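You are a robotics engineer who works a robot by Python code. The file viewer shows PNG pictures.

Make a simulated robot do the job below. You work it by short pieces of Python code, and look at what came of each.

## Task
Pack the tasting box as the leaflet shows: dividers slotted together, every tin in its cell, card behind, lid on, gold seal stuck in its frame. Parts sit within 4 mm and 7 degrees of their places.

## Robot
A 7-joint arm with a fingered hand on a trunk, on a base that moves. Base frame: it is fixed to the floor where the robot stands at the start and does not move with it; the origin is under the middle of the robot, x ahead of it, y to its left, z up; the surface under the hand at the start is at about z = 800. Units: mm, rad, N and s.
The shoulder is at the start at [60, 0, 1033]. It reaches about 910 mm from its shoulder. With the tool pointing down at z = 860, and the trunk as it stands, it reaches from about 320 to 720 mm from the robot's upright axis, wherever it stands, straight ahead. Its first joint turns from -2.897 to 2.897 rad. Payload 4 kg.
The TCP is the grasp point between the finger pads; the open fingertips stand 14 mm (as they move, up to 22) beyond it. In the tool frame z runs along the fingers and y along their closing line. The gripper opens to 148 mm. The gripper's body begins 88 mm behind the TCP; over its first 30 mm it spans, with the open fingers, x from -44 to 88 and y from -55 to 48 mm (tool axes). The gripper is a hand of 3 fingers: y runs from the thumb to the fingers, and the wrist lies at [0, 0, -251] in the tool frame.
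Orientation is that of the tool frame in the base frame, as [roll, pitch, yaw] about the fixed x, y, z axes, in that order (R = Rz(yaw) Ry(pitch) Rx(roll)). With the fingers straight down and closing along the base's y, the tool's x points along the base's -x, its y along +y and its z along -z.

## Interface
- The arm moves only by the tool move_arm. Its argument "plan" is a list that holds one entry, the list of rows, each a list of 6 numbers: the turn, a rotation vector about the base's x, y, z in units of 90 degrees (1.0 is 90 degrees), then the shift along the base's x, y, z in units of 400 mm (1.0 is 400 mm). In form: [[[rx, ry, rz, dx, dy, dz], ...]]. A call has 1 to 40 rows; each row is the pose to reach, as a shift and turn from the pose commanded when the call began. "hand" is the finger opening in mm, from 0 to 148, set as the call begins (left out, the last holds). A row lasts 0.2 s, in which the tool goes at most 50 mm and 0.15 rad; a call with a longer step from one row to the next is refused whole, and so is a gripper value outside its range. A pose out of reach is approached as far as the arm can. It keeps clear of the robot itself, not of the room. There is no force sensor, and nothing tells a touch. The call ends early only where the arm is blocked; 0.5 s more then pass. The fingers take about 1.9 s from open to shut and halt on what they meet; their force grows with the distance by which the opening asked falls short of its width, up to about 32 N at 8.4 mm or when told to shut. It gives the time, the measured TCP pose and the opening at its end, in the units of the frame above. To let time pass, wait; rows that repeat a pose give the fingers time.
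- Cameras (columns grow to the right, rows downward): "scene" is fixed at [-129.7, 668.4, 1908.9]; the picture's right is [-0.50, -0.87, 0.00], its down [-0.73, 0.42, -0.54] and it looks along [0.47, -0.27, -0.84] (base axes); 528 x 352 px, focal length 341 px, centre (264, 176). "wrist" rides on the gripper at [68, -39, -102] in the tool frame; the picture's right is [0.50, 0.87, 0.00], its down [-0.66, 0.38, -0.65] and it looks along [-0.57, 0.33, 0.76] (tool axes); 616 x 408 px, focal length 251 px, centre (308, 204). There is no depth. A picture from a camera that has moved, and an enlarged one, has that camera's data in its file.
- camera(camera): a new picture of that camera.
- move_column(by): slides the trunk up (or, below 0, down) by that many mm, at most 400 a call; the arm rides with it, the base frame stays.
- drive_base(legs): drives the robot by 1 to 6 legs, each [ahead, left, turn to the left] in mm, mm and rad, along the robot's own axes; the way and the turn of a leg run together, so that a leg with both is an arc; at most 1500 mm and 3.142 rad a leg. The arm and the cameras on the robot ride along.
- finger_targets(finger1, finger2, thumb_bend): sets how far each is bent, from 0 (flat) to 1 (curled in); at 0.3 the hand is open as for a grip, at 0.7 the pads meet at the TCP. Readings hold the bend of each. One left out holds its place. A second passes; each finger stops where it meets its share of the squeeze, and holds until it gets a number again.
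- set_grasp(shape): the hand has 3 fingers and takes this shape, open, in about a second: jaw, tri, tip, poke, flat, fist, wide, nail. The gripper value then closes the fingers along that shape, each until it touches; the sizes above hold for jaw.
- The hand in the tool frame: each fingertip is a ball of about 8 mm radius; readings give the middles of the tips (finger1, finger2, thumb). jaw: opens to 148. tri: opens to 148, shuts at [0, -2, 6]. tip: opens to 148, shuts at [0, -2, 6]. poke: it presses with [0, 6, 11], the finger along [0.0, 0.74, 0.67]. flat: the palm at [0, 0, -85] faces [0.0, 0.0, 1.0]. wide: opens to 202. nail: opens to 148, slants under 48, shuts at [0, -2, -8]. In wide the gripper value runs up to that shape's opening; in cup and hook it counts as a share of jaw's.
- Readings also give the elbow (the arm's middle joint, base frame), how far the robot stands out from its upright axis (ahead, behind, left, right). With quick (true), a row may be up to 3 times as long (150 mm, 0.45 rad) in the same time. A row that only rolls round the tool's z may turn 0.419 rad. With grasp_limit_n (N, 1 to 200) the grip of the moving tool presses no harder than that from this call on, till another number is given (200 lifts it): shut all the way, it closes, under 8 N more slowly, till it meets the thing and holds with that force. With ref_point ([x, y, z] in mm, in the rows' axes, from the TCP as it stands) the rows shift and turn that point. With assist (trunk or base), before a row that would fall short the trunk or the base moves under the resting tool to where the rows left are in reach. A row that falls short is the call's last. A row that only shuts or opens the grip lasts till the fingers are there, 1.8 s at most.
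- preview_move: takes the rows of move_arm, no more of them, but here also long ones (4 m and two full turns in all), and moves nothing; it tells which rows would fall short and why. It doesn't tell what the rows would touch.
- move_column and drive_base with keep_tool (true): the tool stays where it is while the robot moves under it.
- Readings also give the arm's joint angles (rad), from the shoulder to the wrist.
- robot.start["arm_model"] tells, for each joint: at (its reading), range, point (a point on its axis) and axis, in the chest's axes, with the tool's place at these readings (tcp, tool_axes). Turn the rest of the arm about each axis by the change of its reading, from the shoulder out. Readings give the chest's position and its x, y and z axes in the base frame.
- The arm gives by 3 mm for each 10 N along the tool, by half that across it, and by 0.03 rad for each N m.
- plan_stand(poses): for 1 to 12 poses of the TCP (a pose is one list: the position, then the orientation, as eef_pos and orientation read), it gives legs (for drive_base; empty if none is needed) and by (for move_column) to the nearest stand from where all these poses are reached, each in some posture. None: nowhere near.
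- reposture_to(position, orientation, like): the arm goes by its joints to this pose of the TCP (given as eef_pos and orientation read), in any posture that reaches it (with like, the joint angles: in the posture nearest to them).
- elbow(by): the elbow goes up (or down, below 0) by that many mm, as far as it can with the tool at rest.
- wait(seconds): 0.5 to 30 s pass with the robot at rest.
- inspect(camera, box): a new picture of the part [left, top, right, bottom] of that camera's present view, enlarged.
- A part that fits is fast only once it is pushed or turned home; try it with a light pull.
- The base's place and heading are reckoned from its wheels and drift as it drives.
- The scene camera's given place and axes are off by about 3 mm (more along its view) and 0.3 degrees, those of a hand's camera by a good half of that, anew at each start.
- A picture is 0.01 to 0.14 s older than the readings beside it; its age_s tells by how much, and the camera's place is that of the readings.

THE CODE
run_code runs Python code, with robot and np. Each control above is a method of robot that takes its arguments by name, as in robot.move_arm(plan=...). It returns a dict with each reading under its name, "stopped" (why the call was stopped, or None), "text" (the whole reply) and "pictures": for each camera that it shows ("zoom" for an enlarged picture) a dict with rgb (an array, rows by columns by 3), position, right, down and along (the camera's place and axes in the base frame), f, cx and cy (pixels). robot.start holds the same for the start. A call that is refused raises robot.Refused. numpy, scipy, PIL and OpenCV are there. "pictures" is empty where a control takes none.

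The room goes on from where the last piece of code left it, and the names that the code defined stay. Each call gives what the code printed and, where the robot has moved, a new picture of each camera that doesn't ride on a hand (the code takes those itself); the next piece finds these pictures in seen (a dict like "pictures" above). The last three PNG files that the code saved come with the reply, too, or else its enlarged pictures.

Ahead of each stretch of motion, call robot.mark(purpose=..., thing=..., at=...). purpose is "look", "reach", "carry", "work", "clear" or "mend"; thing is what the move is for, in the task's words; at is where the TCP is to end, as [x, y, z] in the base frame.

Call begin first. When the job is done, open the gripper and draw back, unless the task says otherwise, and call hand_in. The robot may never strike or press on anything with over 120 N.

Request:
begin()

```text
The code runs in /workdir/runs/start0.
time: 0.0
eef_pos: [338.9, -102.7, 1130.1]
orientation: [3.141, 0.0, 3.141]
opening: 147.9
shape: jaw
bend: [0.3, 0.3, 0.3]
fingertips: [[71.4, 40.9, 5.4], [-71.3, 41.3, 5.6], [-0.6, -82.4, 6.1]]
joint angles: [-0.047, -0.206, -0.328, 1.841, -0.066, 1.496, -1.841]
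elbow: [26.5, -11.6, 1369.1]
trunk travel left (down, up): [-468.0, 122.0]
robot x, y, heading: [3.8, -0.2, -0.002]
stands out: [421.0, 285.0, 340.0, 261.0]
chest position: [0.3, -0.5, 1032.0]
chest axes: [[1.0, 0.0, 0.0], [0.0, 1.0, 0.0], [0.0, 0.0, 1.0]]
at 0 s; pictures: scene
```

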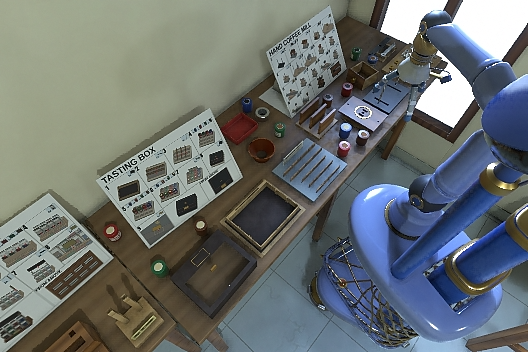

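```python
from PIL import Image
import json
print({k:v for k,v in robot.start.items() if k not in('pictures',)})
def save(p,name,scale=1):
    im=Image.fromarray(np.asarray(p['rgb']).astype(np.uint8))
    if scale!=1: im=im.resize((int(im.width*scale),int(im.height*scale)),Image.LANCZOS)
    im.save(name)
r=robot.inspect(camera='scene',box=[90,100,250,255])
p=r['pictures']['zoom']; print(p['rgb'].shape, {k:v for k,v in p.items() if k!='rgb'})
save(p,'a.png')
r=robot.inspect(camera='scene',box=[140,170,320,330]); save(r['pictures']['zoom'],'b.png')
r=robot.inspect(camera='scene',box=[260,60,420,210]); save(r['pictures']['zoom'],'c.png')
```

```text
{'stopped': None, 'text': 'time: 0.0\neef_pos: [338.9, -102.7, 1130.1]\norientation: [3.141, 0.0, 3.141]\nopening: 147.9\nshape: jaw\nbend: [0.3, 0.3, 0.3]\nfingertips: [[71.4, 40.9, 5.4], [-71.3, 41.3, 5.6], [-0.6, -82.4, 6.1]]\njoint angles: [-0.047, -0.206, -0.328, 1.841, -0.066, 1.496, -1.841]\nelbow: [26.5, -11.6, 1369.1]\ntrunk travel left (down, up): [-468.0, 122.0]\nrobot x, y, heading: [3.8, -0.2, -0.002]\nstands out: [421.0, 285.0, 340.0, 261.0]\nchest position: [0.3, -0.5, 1032.0]\nchest axes: [[1.0, 0.0, 0.0], [0.0, 1.0, 0.0], [0.0, 0.0, 1.0]]', 'time': 0.0, 'eef_pos': [338.9, -102.7, 1130.1], 'orientation': [3.141, 0.0, 3.141], 'opening': 147.9, 'shape': 'jaw', 'bend': [0.3, 0.3, 0.3], 'fingertips': [[71.4, 40.9, 5.4], [-71.3, 41.3, 5.6], [-0.6, -82.4, 6.1]], 'joint angles': [-0.047, -0.206, -0.328, 1.841, -0.066, 1.496, -1.841], 'elbow': [26.5, -11.6, 1369.1], 'trunk travel left (down, up)': [-468.0, 122.0], 'robot x, y, heading': [3.8, -0.2, -0.002], 'stands out': [421.0, 285.0, 340.0, 261.0], 'chest position': [0.3, -0.5, 1032.0], 'chest axes': [[1.0, 0.0, 0.0], [0.0, 1.0, 0.0], [0.0, 0.0, 1.0]], 'arm_model': {'at':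 [-0.04747, -0.20525, -0.32899, 1.84115, -0.06615, 1.49505, -1.8408], 'range': [[-2.86234, 2.86234], [-1.46608, 2.05949], [-2.56563, 2.56563], [0.03491, 2.56563], [-2.86234, 2.86234], [-2.00713, 2.00713], [-3.00197, 3.00197]], 'point': [[60.0, 0.0, -161.7], [60.0, 0.0, 0.2], [39.5, -1.0, 99.1], [25.9, -13.5, 336.8], [127.3, -44.1, 365.3], [338.7, -102.6, 348.6], [338.7, -102.6, 278.6]], 'axis': [[0.0, 0.0, -1.0], [-0.0475, 0.9989, 0.0], [-0.2035, -0.0097, 0.979], [0.2709, 0.9603, 0.0659], [0.961, -0.2659, -0.0757], [0.2667, 0.9638, 0.0], [0.0, 0.0, -1.0]], 'slides': [False, False, False, False, False, False, False], 'tcp': [338.7, -102.5, 97.9], 'tool_axes': [[-1.0, -0.0001, 0.0], [-0.0001, 1.0, 0.0], [0.0, 0.0, -1.0]]}}
(352, 528, 3) {'position': array([-129.7,  668.4, 1908.9]), 'right': array([-0.4966, -0.868 ,  0.    ]), 'down': array([-0.7314,  0.4185, -0.5385]), 'along': array([ 0.4674, -0.2674, -0.8426]), 'f': 774.3, 'cx': 477.5, 'cy': 172.6, 'age_s': 0.096}
at 0 s; pictures: a.png, b.png, c.png
```

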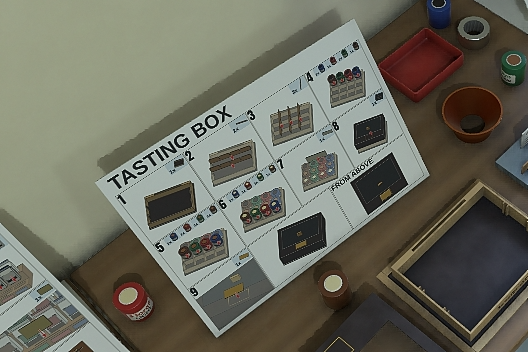

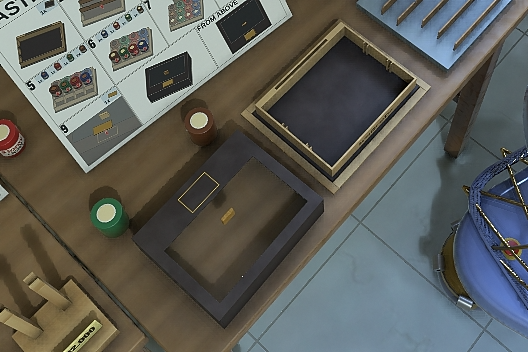

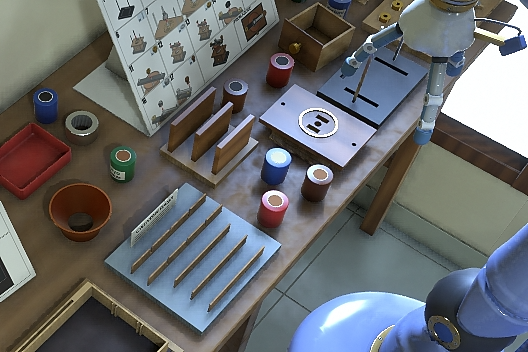

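```python
def zoom(cam,box,name,scale=2):
    r=robot.inspect(camera=cam,box=box); p=r['pictures']['zoom']; save(p,name,scale); return p
zoom('scene',[110,160,198,219],'a.png')
zoom('scene',[150,115,238,174],'b.png')
zoom('scene',[130,195,218,254],'c.png')
```

```text
at 0 s; pictures: a.png, b.png, c.png
```

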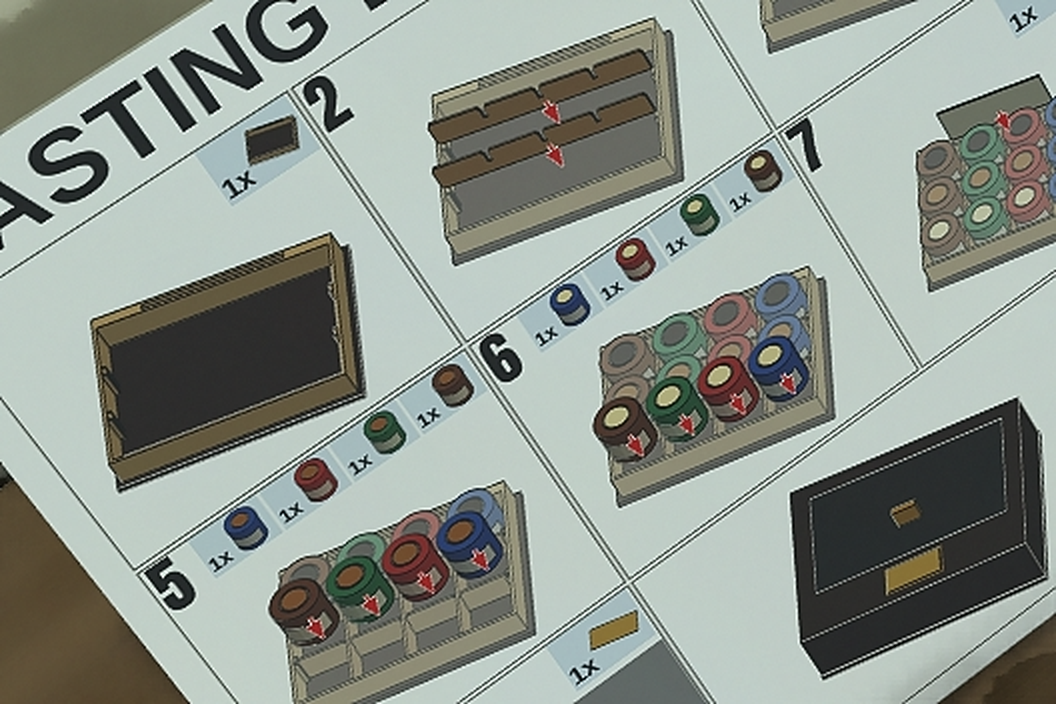

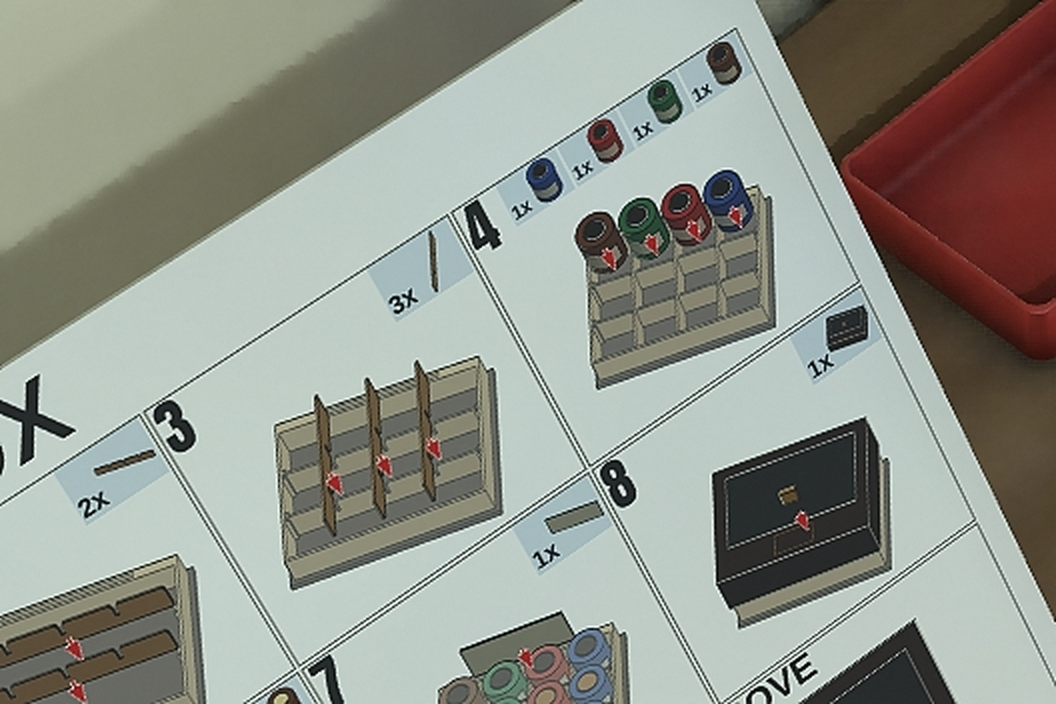

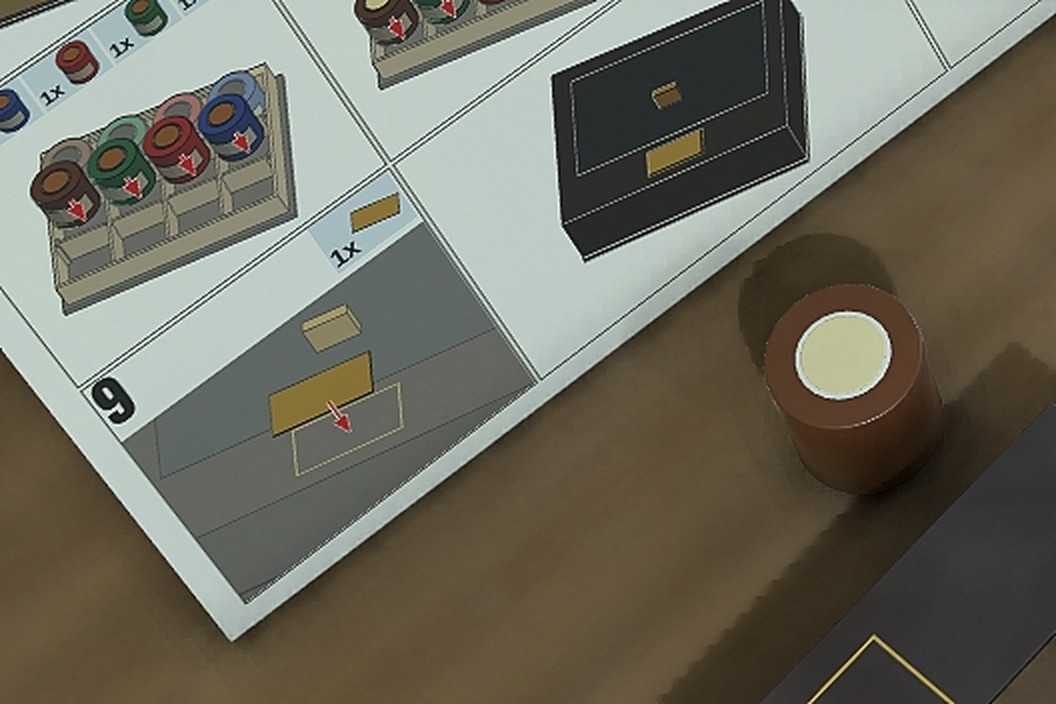

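```python
zoom('scene',[170,140,258,199],'a.png')
zoom('scene',[215,175,325,258],'b.png')
zoom('scene',[260,130,360,205],'c.png')
```

```text
at 0 s; pictures: a.png, b.png, c.png
```

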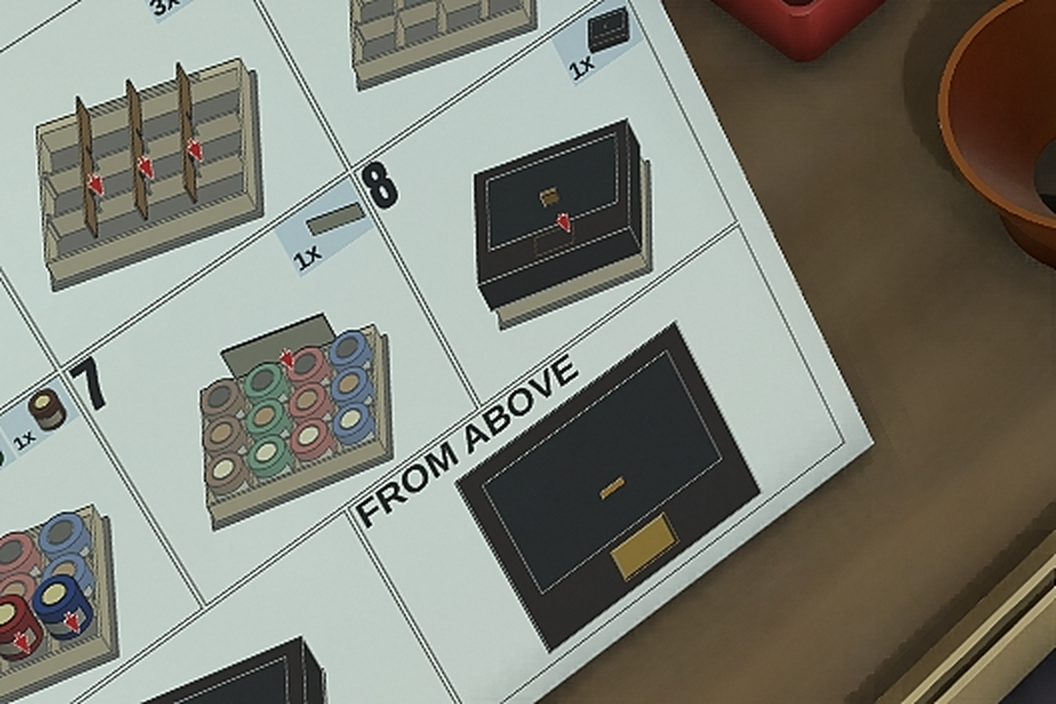

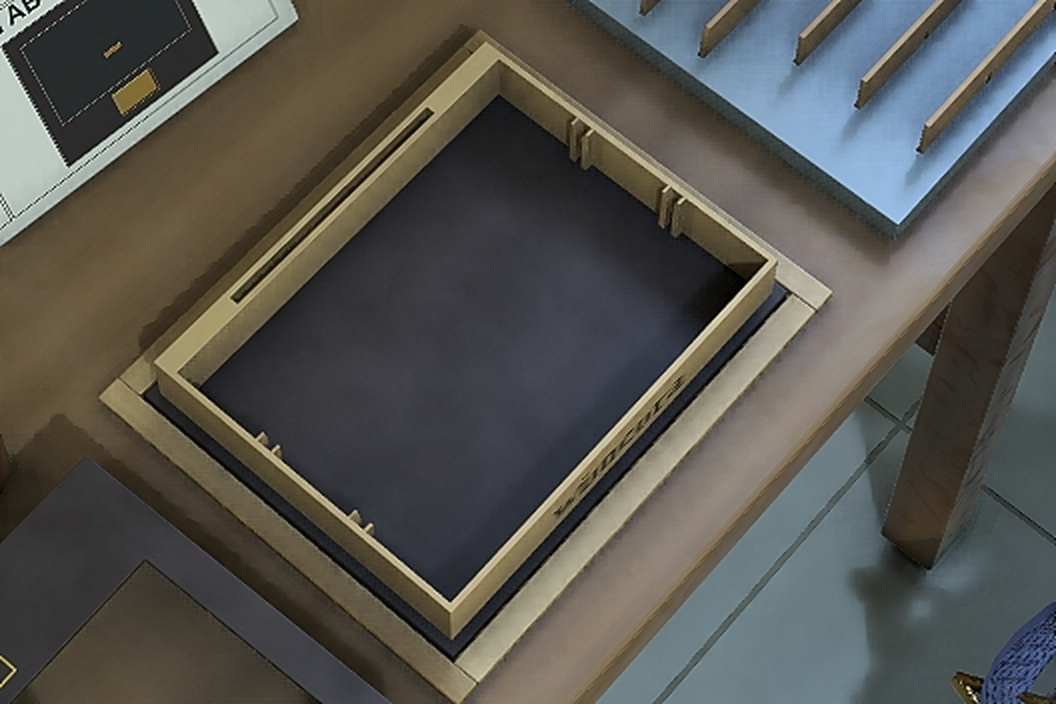

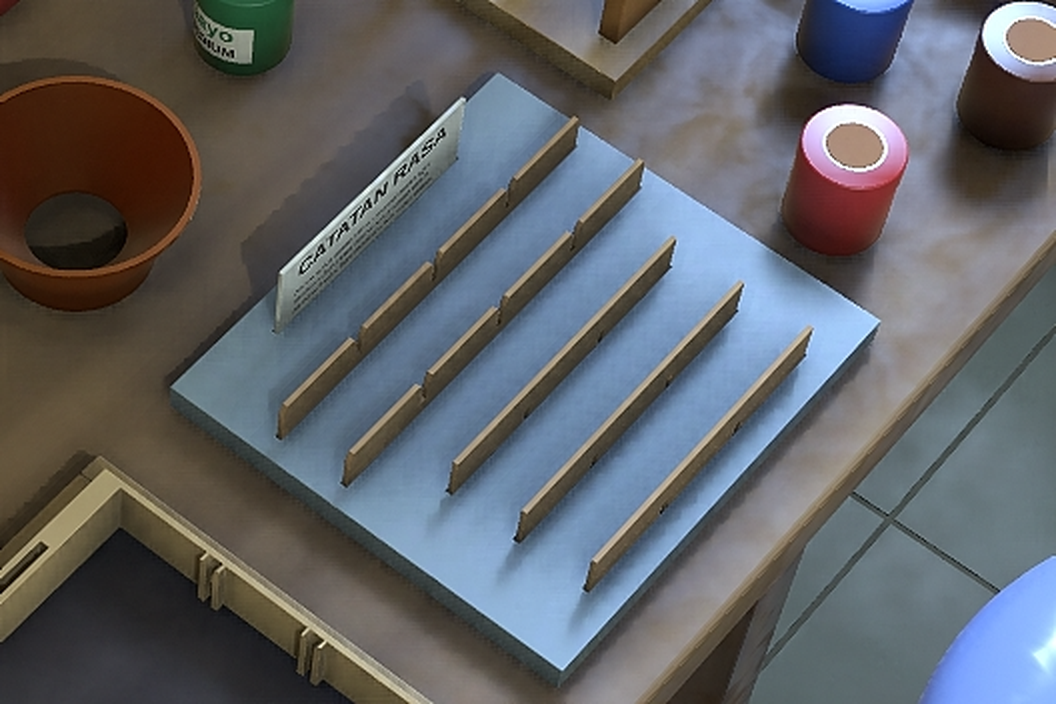

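```python
zoom('scene',[340,25,440,100],'a.png')
zoom('scene',[290,75,390,160],'b.png')
zoom('scene',[160,225,270,320],'c.png')
```

```text
at 0 s; pictures: a.png, b.png, c.png
```

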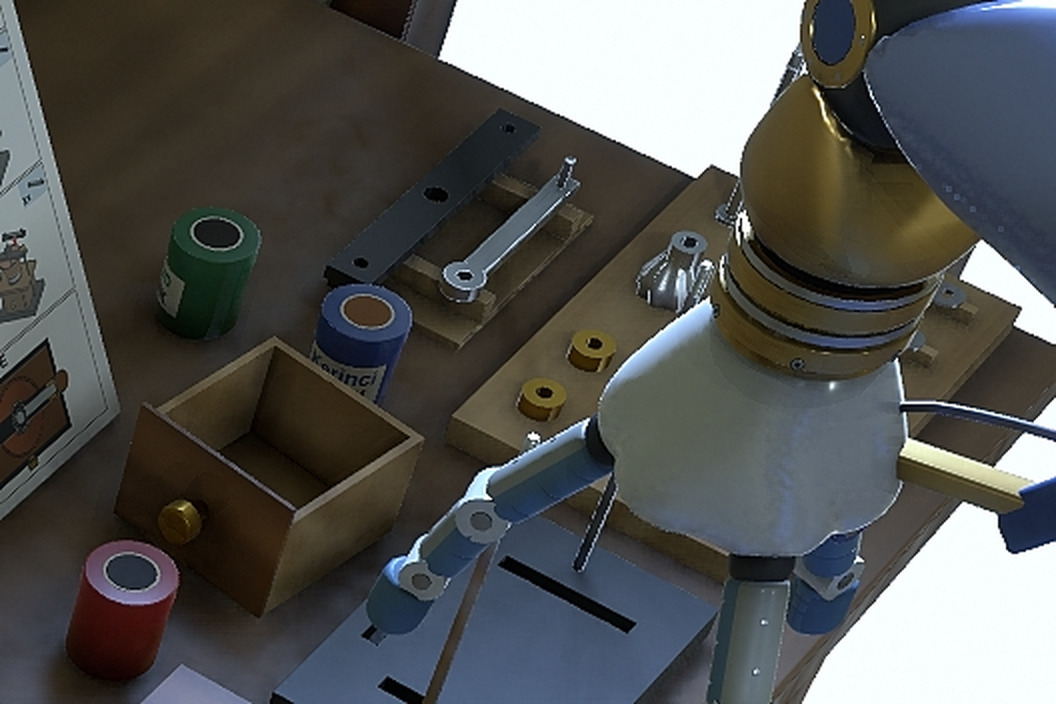

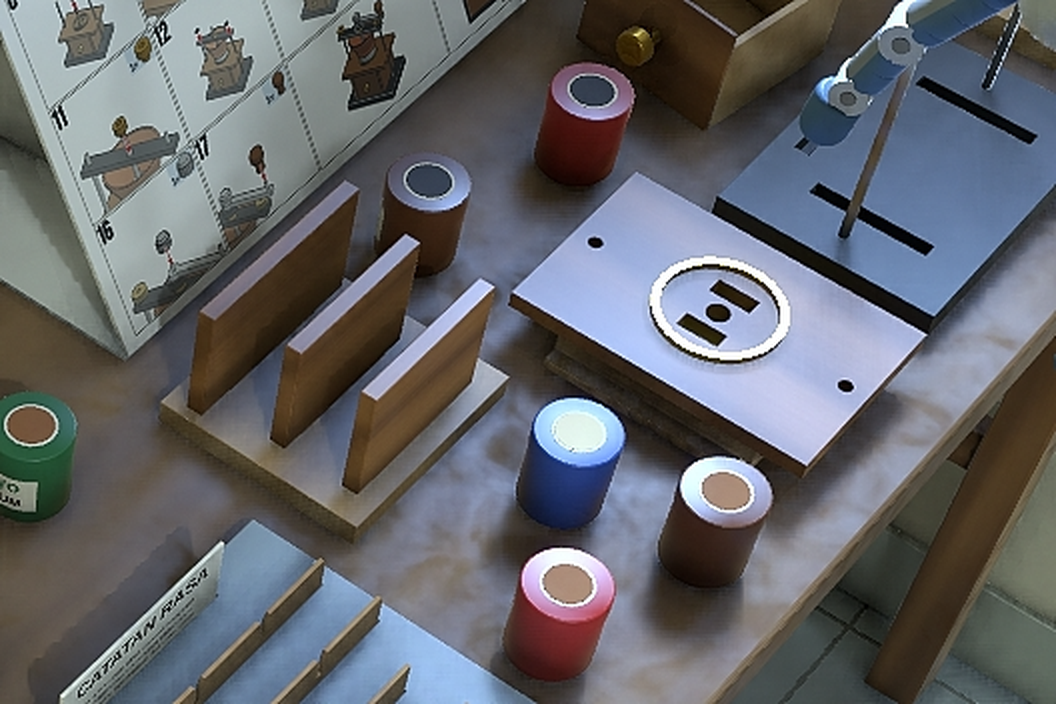

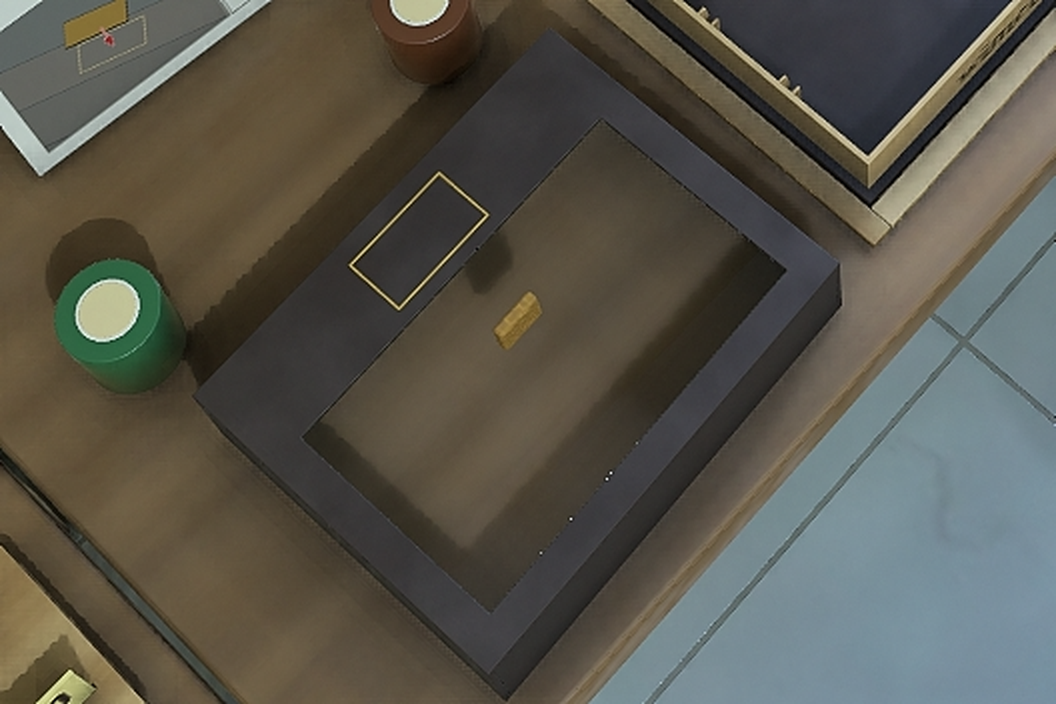

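```python
zoom('scene',[90,270,210,352],'a.png')
zoom('scene',[0,180,140,352],'b.png')
zoom('scene',[210,75,310,165],'c.png')
```

```text
at 0 s; pictures: a.png, b.png, c.png
```

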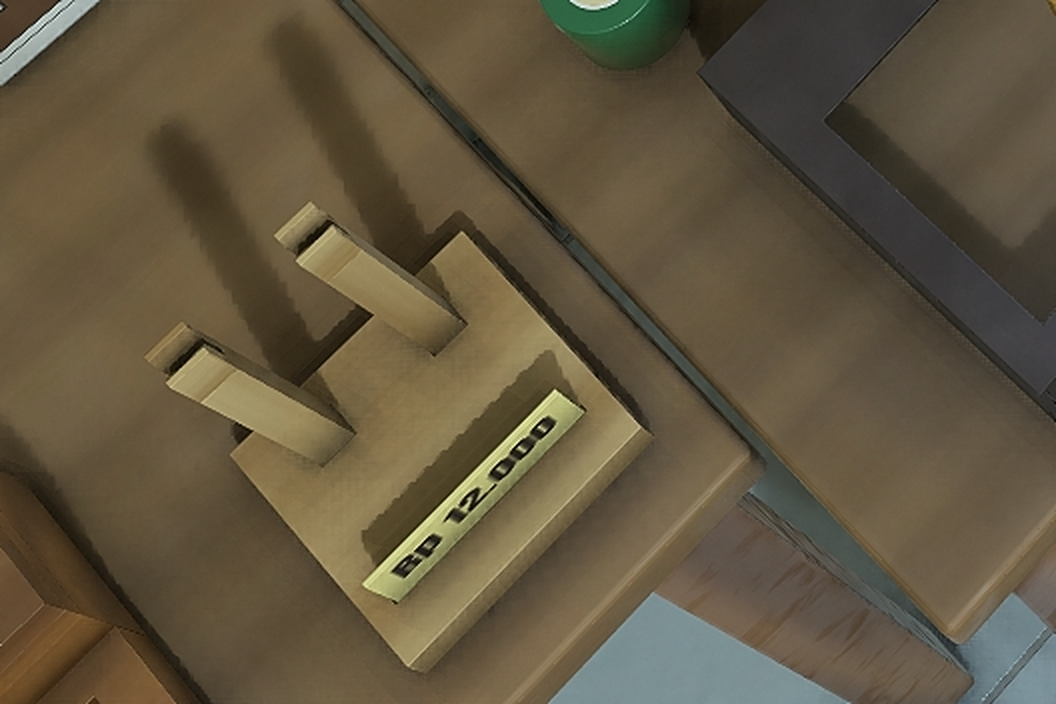

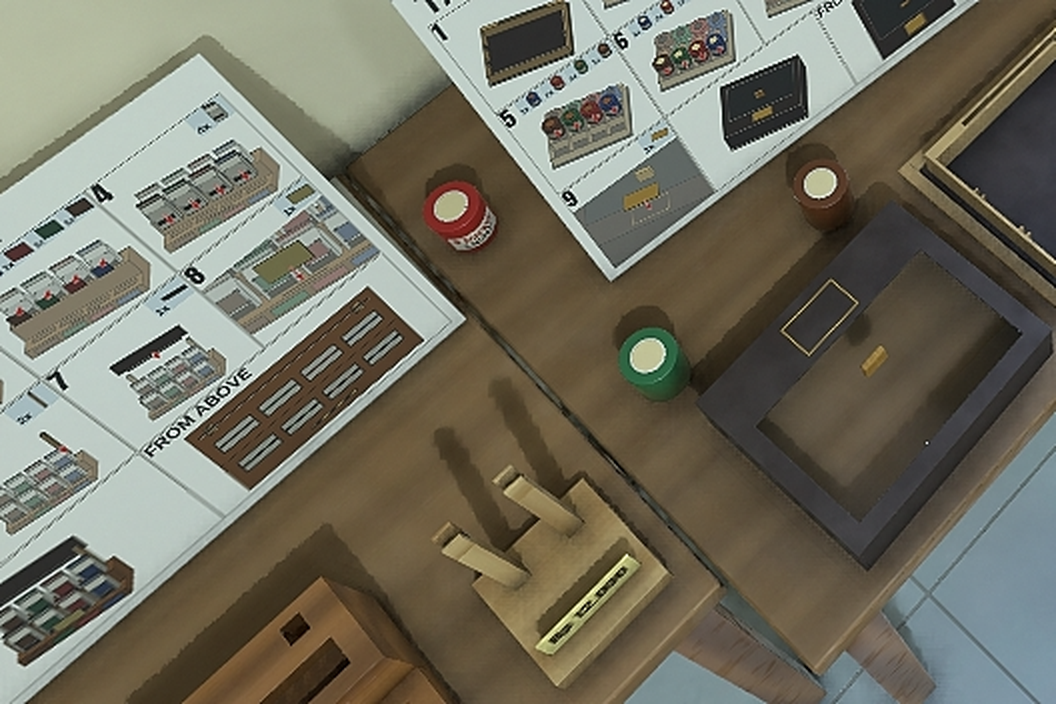

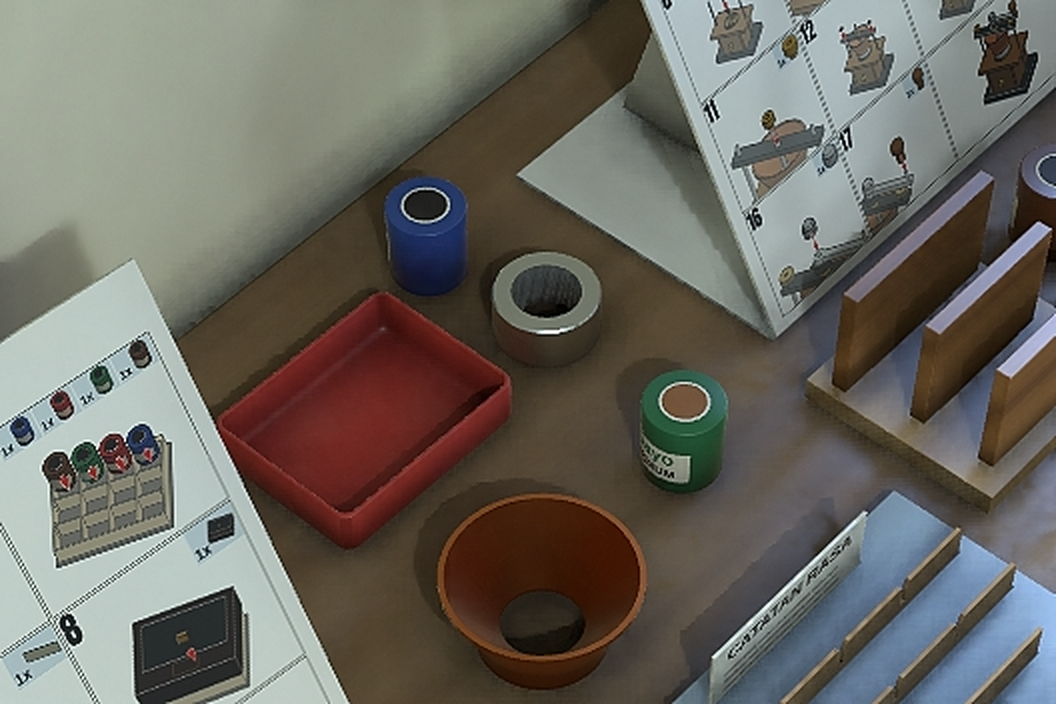

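```python
r=robot.camera(camera='wrist'); w0=r['pictures']['wrist']; save(w0,'a.png',2)
print({k:v for k,v in w0.items() if k!='rgb'})
zoom('scene',[380,20,470,110],'b.png')
save(robot.start['pictures']['scene'],'c.png',3)
```

```text
{'position': array([ 270. , -142.2, 1232.2]), 'right': array([-4.985e-01,  8.669e-01,  4.000e-04]), 'down': array([0.6569, 0.3774, 0.6526]), 'along': array([ 0.5656,  0.3257, -0.7577]), 'f': 250.6, 'cx': 308.0, 'cy': 204.0, 'age_s': 0.041}
at 0 s; pictures: a.png, b.png, c.png
```

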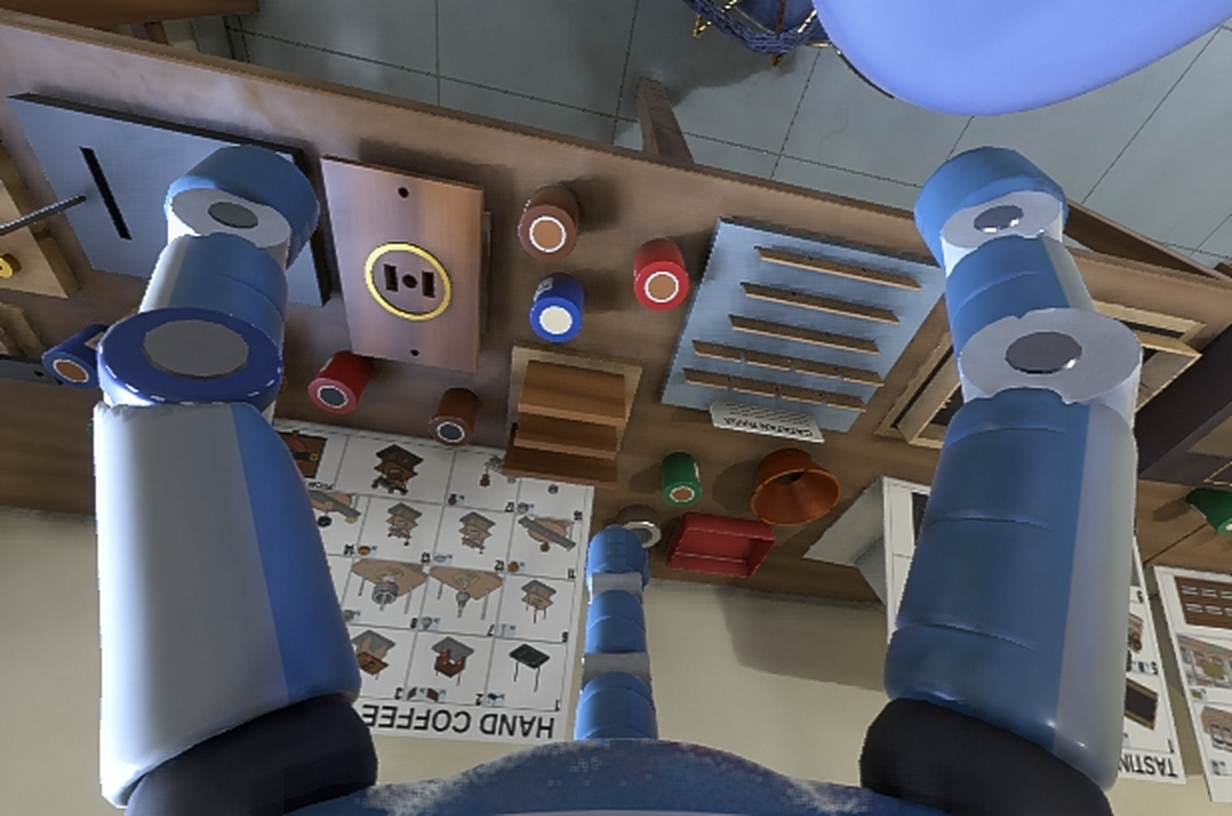

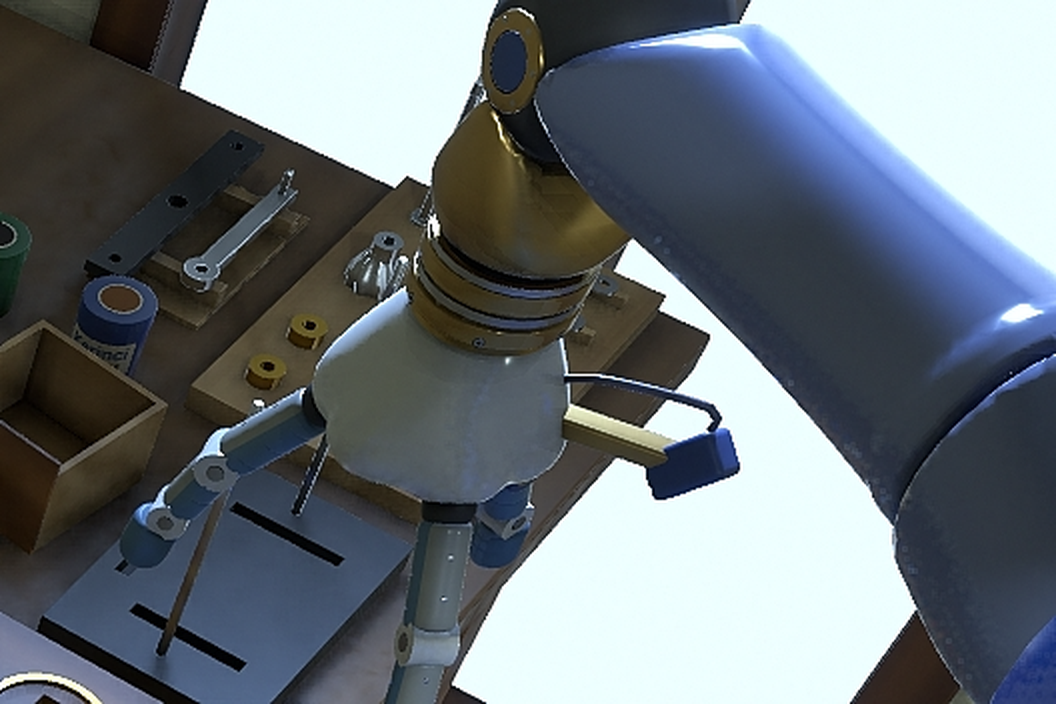

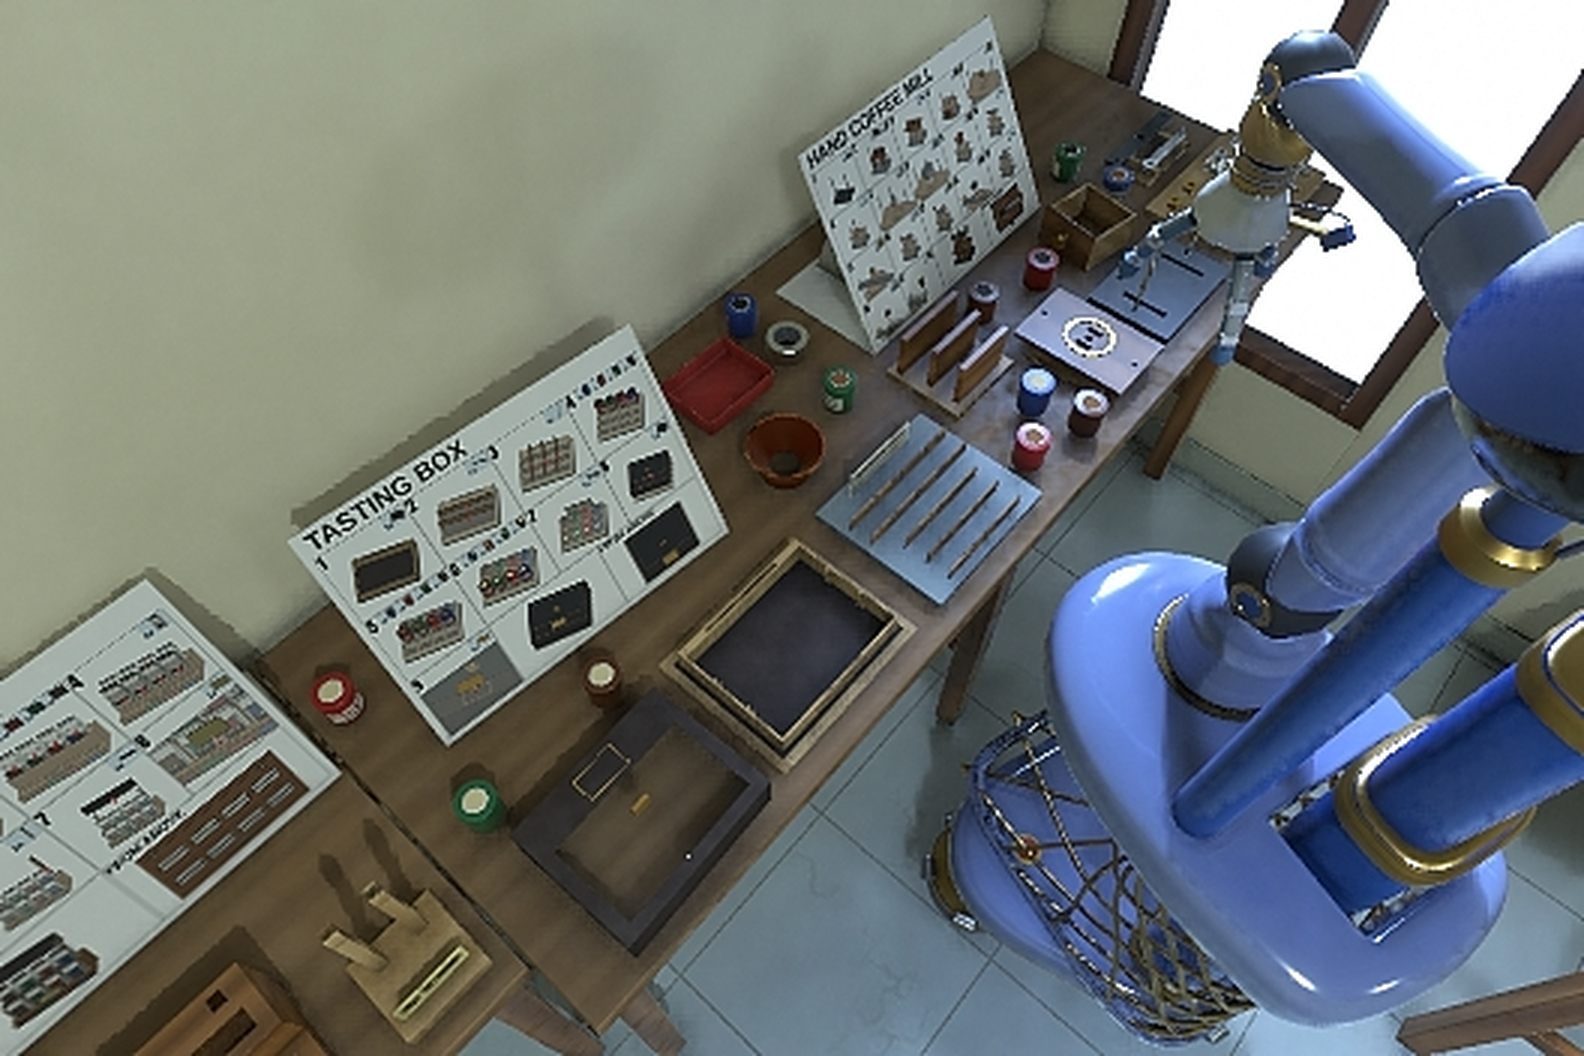

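```python
import cv2
def ray(p,u,v):
    d=np.array(p['along'])+np.array(p['right'])*(u-p['cx'])/p['f']+np.array(p['down'])*(v-p['cy'])/p['f']
    return np.array(p['position'],float),d
def hit(p,u,v,z):
    o,d=ray(p,u,v); return o+d*(z-o[2])/d[2]
def proj(p,X):
    X=np.asarray(X,float)-np.array(p['position'])
    zc=X@np.array(p['along'])
    return np.stack([p['cx']+p['f']*(X@np.array(p['right']))/zc,p['cy']+p['f']*(X@np.array(p['down']))/zc],-1)
def ortho(p,x0,x1,y0,y1,z,res=1.0):
    # image: up=+x, left=+y
    xs=np.arange(x1,x0,-res); ys=np.arange(y1,y0,-res)
    Y,X=np.meshgrid(ys,xs)
    P=np.stack([X,Y,np.full_like(X,z)],-1)
    uv=proj(p,P).astype(np.float32)-0.5
    im=cv2.remap(np.asarray(p['rgb']).astype(np.uint8),uv[...,0],uv[...,1],cv2.INTER_CUBIC)
    return im
def mosaic(box,k=6):
    l,t,rr,b=box
    W,H=528//k,352//k
    s0=robot.start['pictures']['scene']
    out=np.zeros(((b-t)*k,(rr-l)*k,3),np.uint8)
    big=dict(s0); big['f']=s0['f']*k; big['cx']=(s0['cx']-l)*k; big['cy']=(s0['cy']-t)*k
    for y in range(t,b,H-4):
        for x in range(l,rr,W-4):
            xx=min(x,528-88); yy=min(y,352-59)
            p=robot.inspect(camera='scene',box=[xx,yy,xx+88,yy+58])['pictures']['zoom']
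            s=big['f']/p['f']
            M=np.array([[s,0,big['cx']-s*p['cx']+0.5*s-0.5],[0,s,big['cy']-s*p['cy']+0.5*s-0.5]])
            im=cv2.warpAffine(p['rgb'].astype(np.uint8),M,(out.shape[1],out.shape[0]),flags=cv2.INTER_CUBIC)
            m=cv2.warpAffine(np.pad(np.ones((p['rgb'].shape[0]-4,p['rgb'].shape[1]-4),np.uint8),2),M,(out.shape[1],out.shape[0]),flags=cv2.INTER_NEAREST)
            out[m>0]=im[m>0]
    big['rgb']=out
    return big
S0=mosaic([80,10,470,352])
print(S0['f'],S0['cx'],S0['cy'],robot.start['pictures']['scene']['f'])
im=ortho(S0,150,900,-900,1100,800,1.0)
def grid(im,x1,y1,res,step=100):
    im=im.copy()
    H,W=im.shape[:2]
    for x in range(int(np.floor(x1/step)*step),int(x1-H*res),-step):
        r_=int(round((x1-x)/res)); cv2.line(im,(0,r_),(12,r_),(255,255,0),1); cv2.putText(im,str(x),(14,r_+4),0,0.4,(255,255,0),1)
    for y in range(int(np.floor(y1/step)*step),int(y1-W*res),-step):
        c=int(round((y1-y)/res)); cv2.line(im,(c,0),(c,12),(255,255,0),1); cv2.putText(im,str(y),(c-12,24),0,0.4,(255,255,0),1)
    return im
Image.fromarray(grid(im,900,1100,1.0)).save('a.png')
```

```text
2046.0 1104.0 996.0 341.0
at 0 s; pictures: a.png
```

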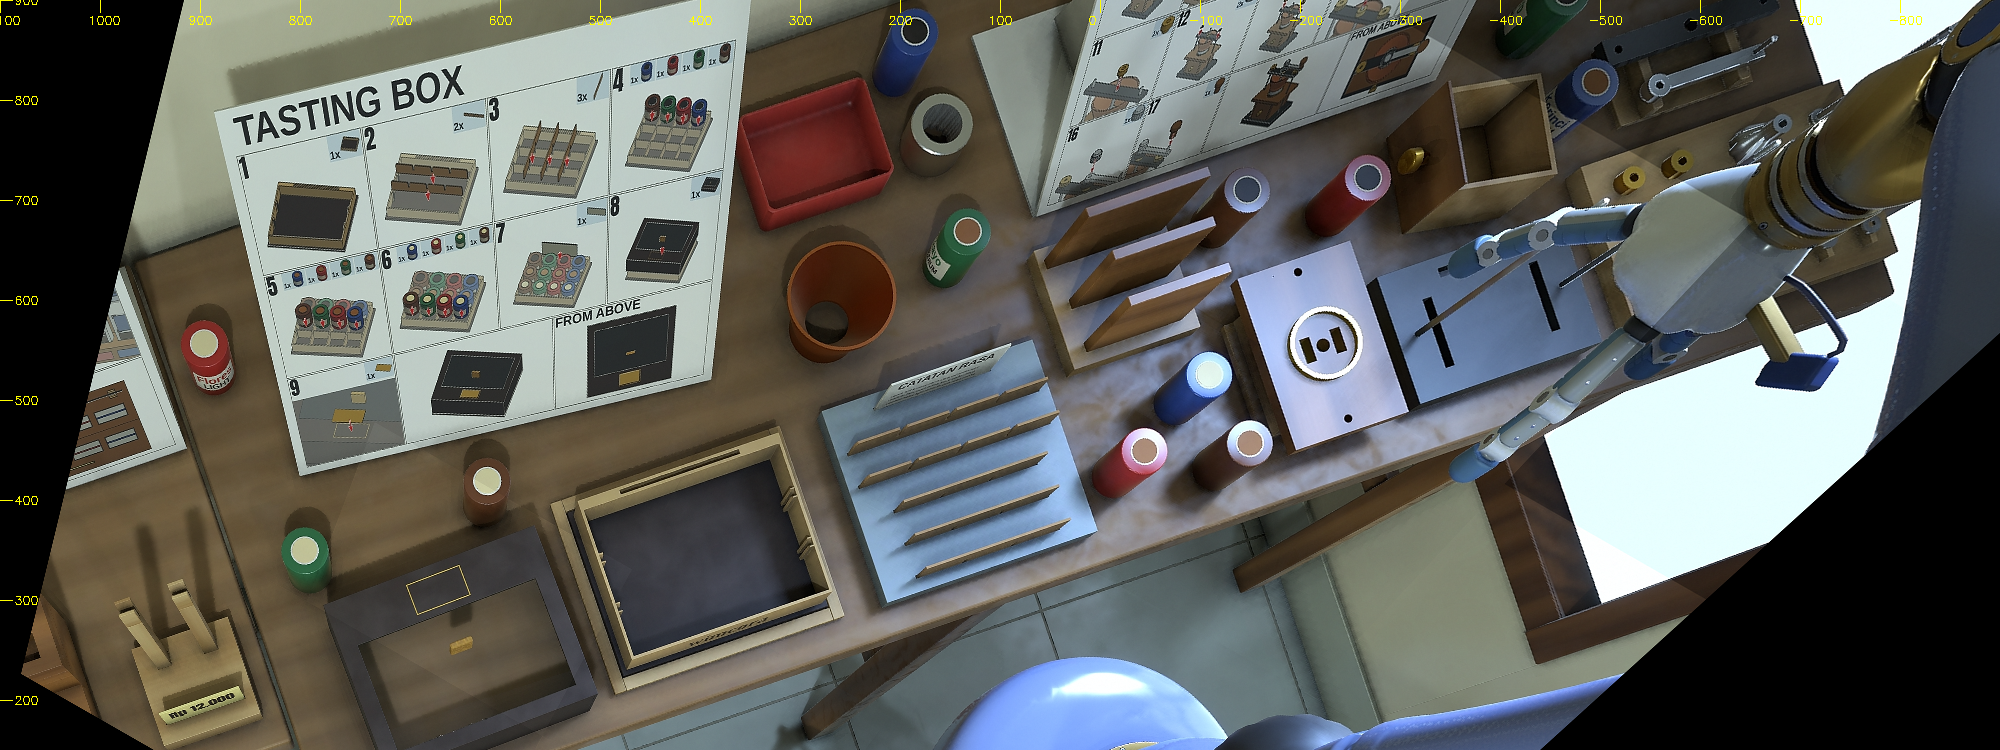

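```python
zoom('wrist',[0,30,230,230],'a.png')
zoom('wrist',[290,190,480,320],'b.png')
zoom('scene',[400,240,528,352],'c.png')
```

```text
at 0 s; pictures: a.png, b.png, c.png
```

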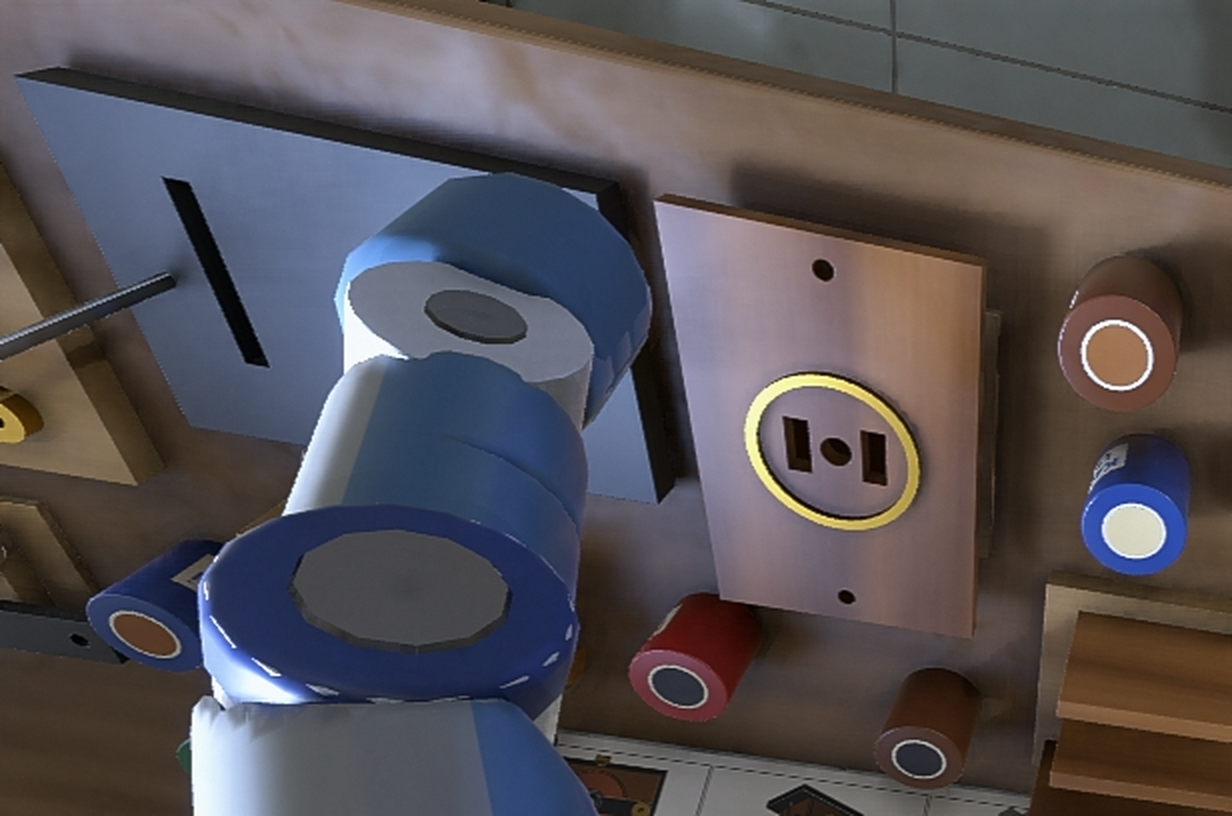

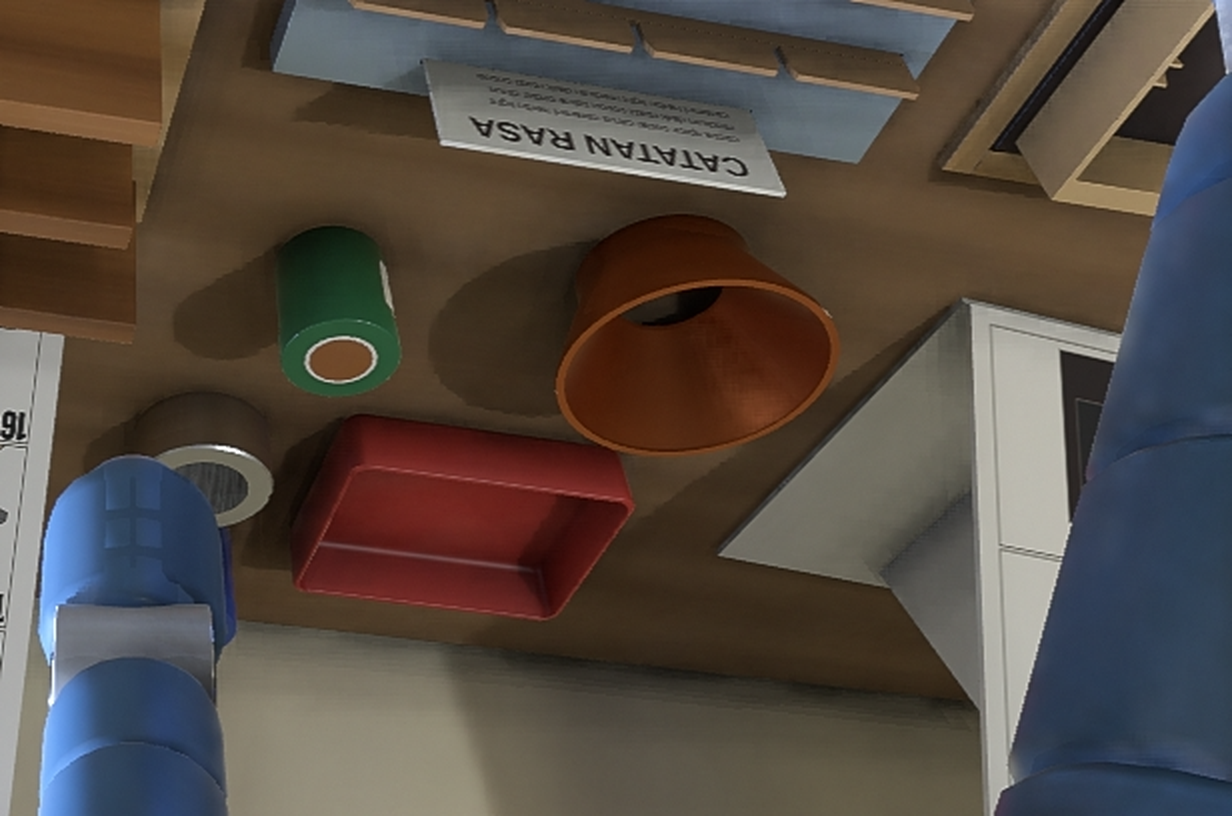

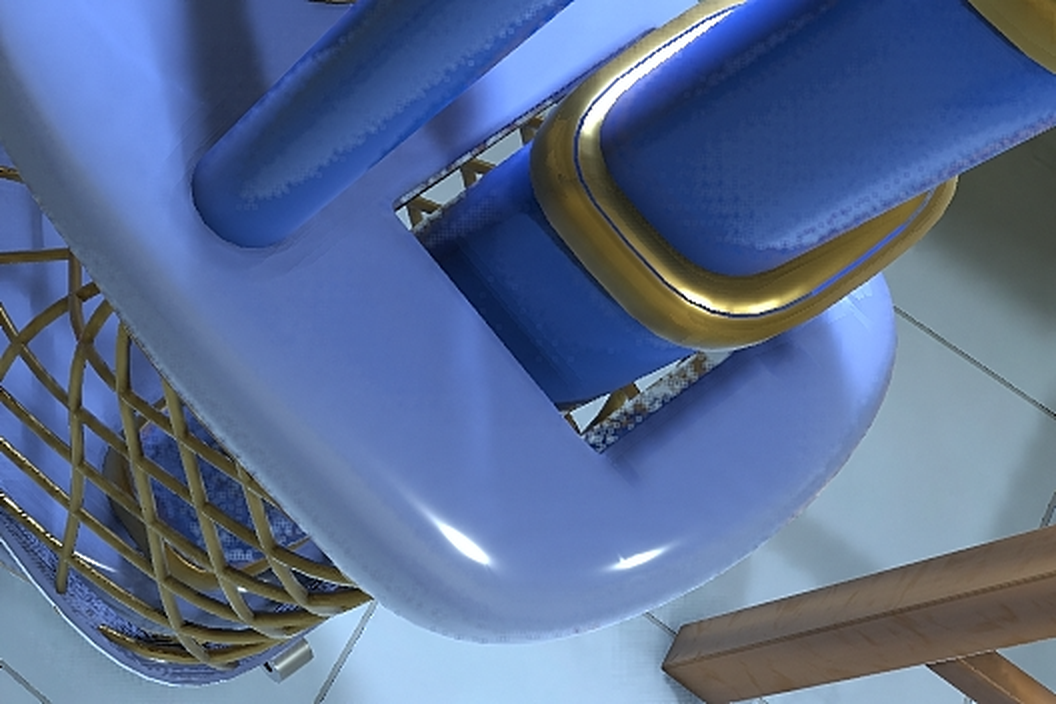

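```python
zoom('scene',[215,105,275,145],'a.png')
zoom('wrist',[320,100,480,230],'b.png')
zoom('scene',[185,245,245,285],'c.png')
```

```text
at 0 s; pictures: a.png, b.png, c.png
```

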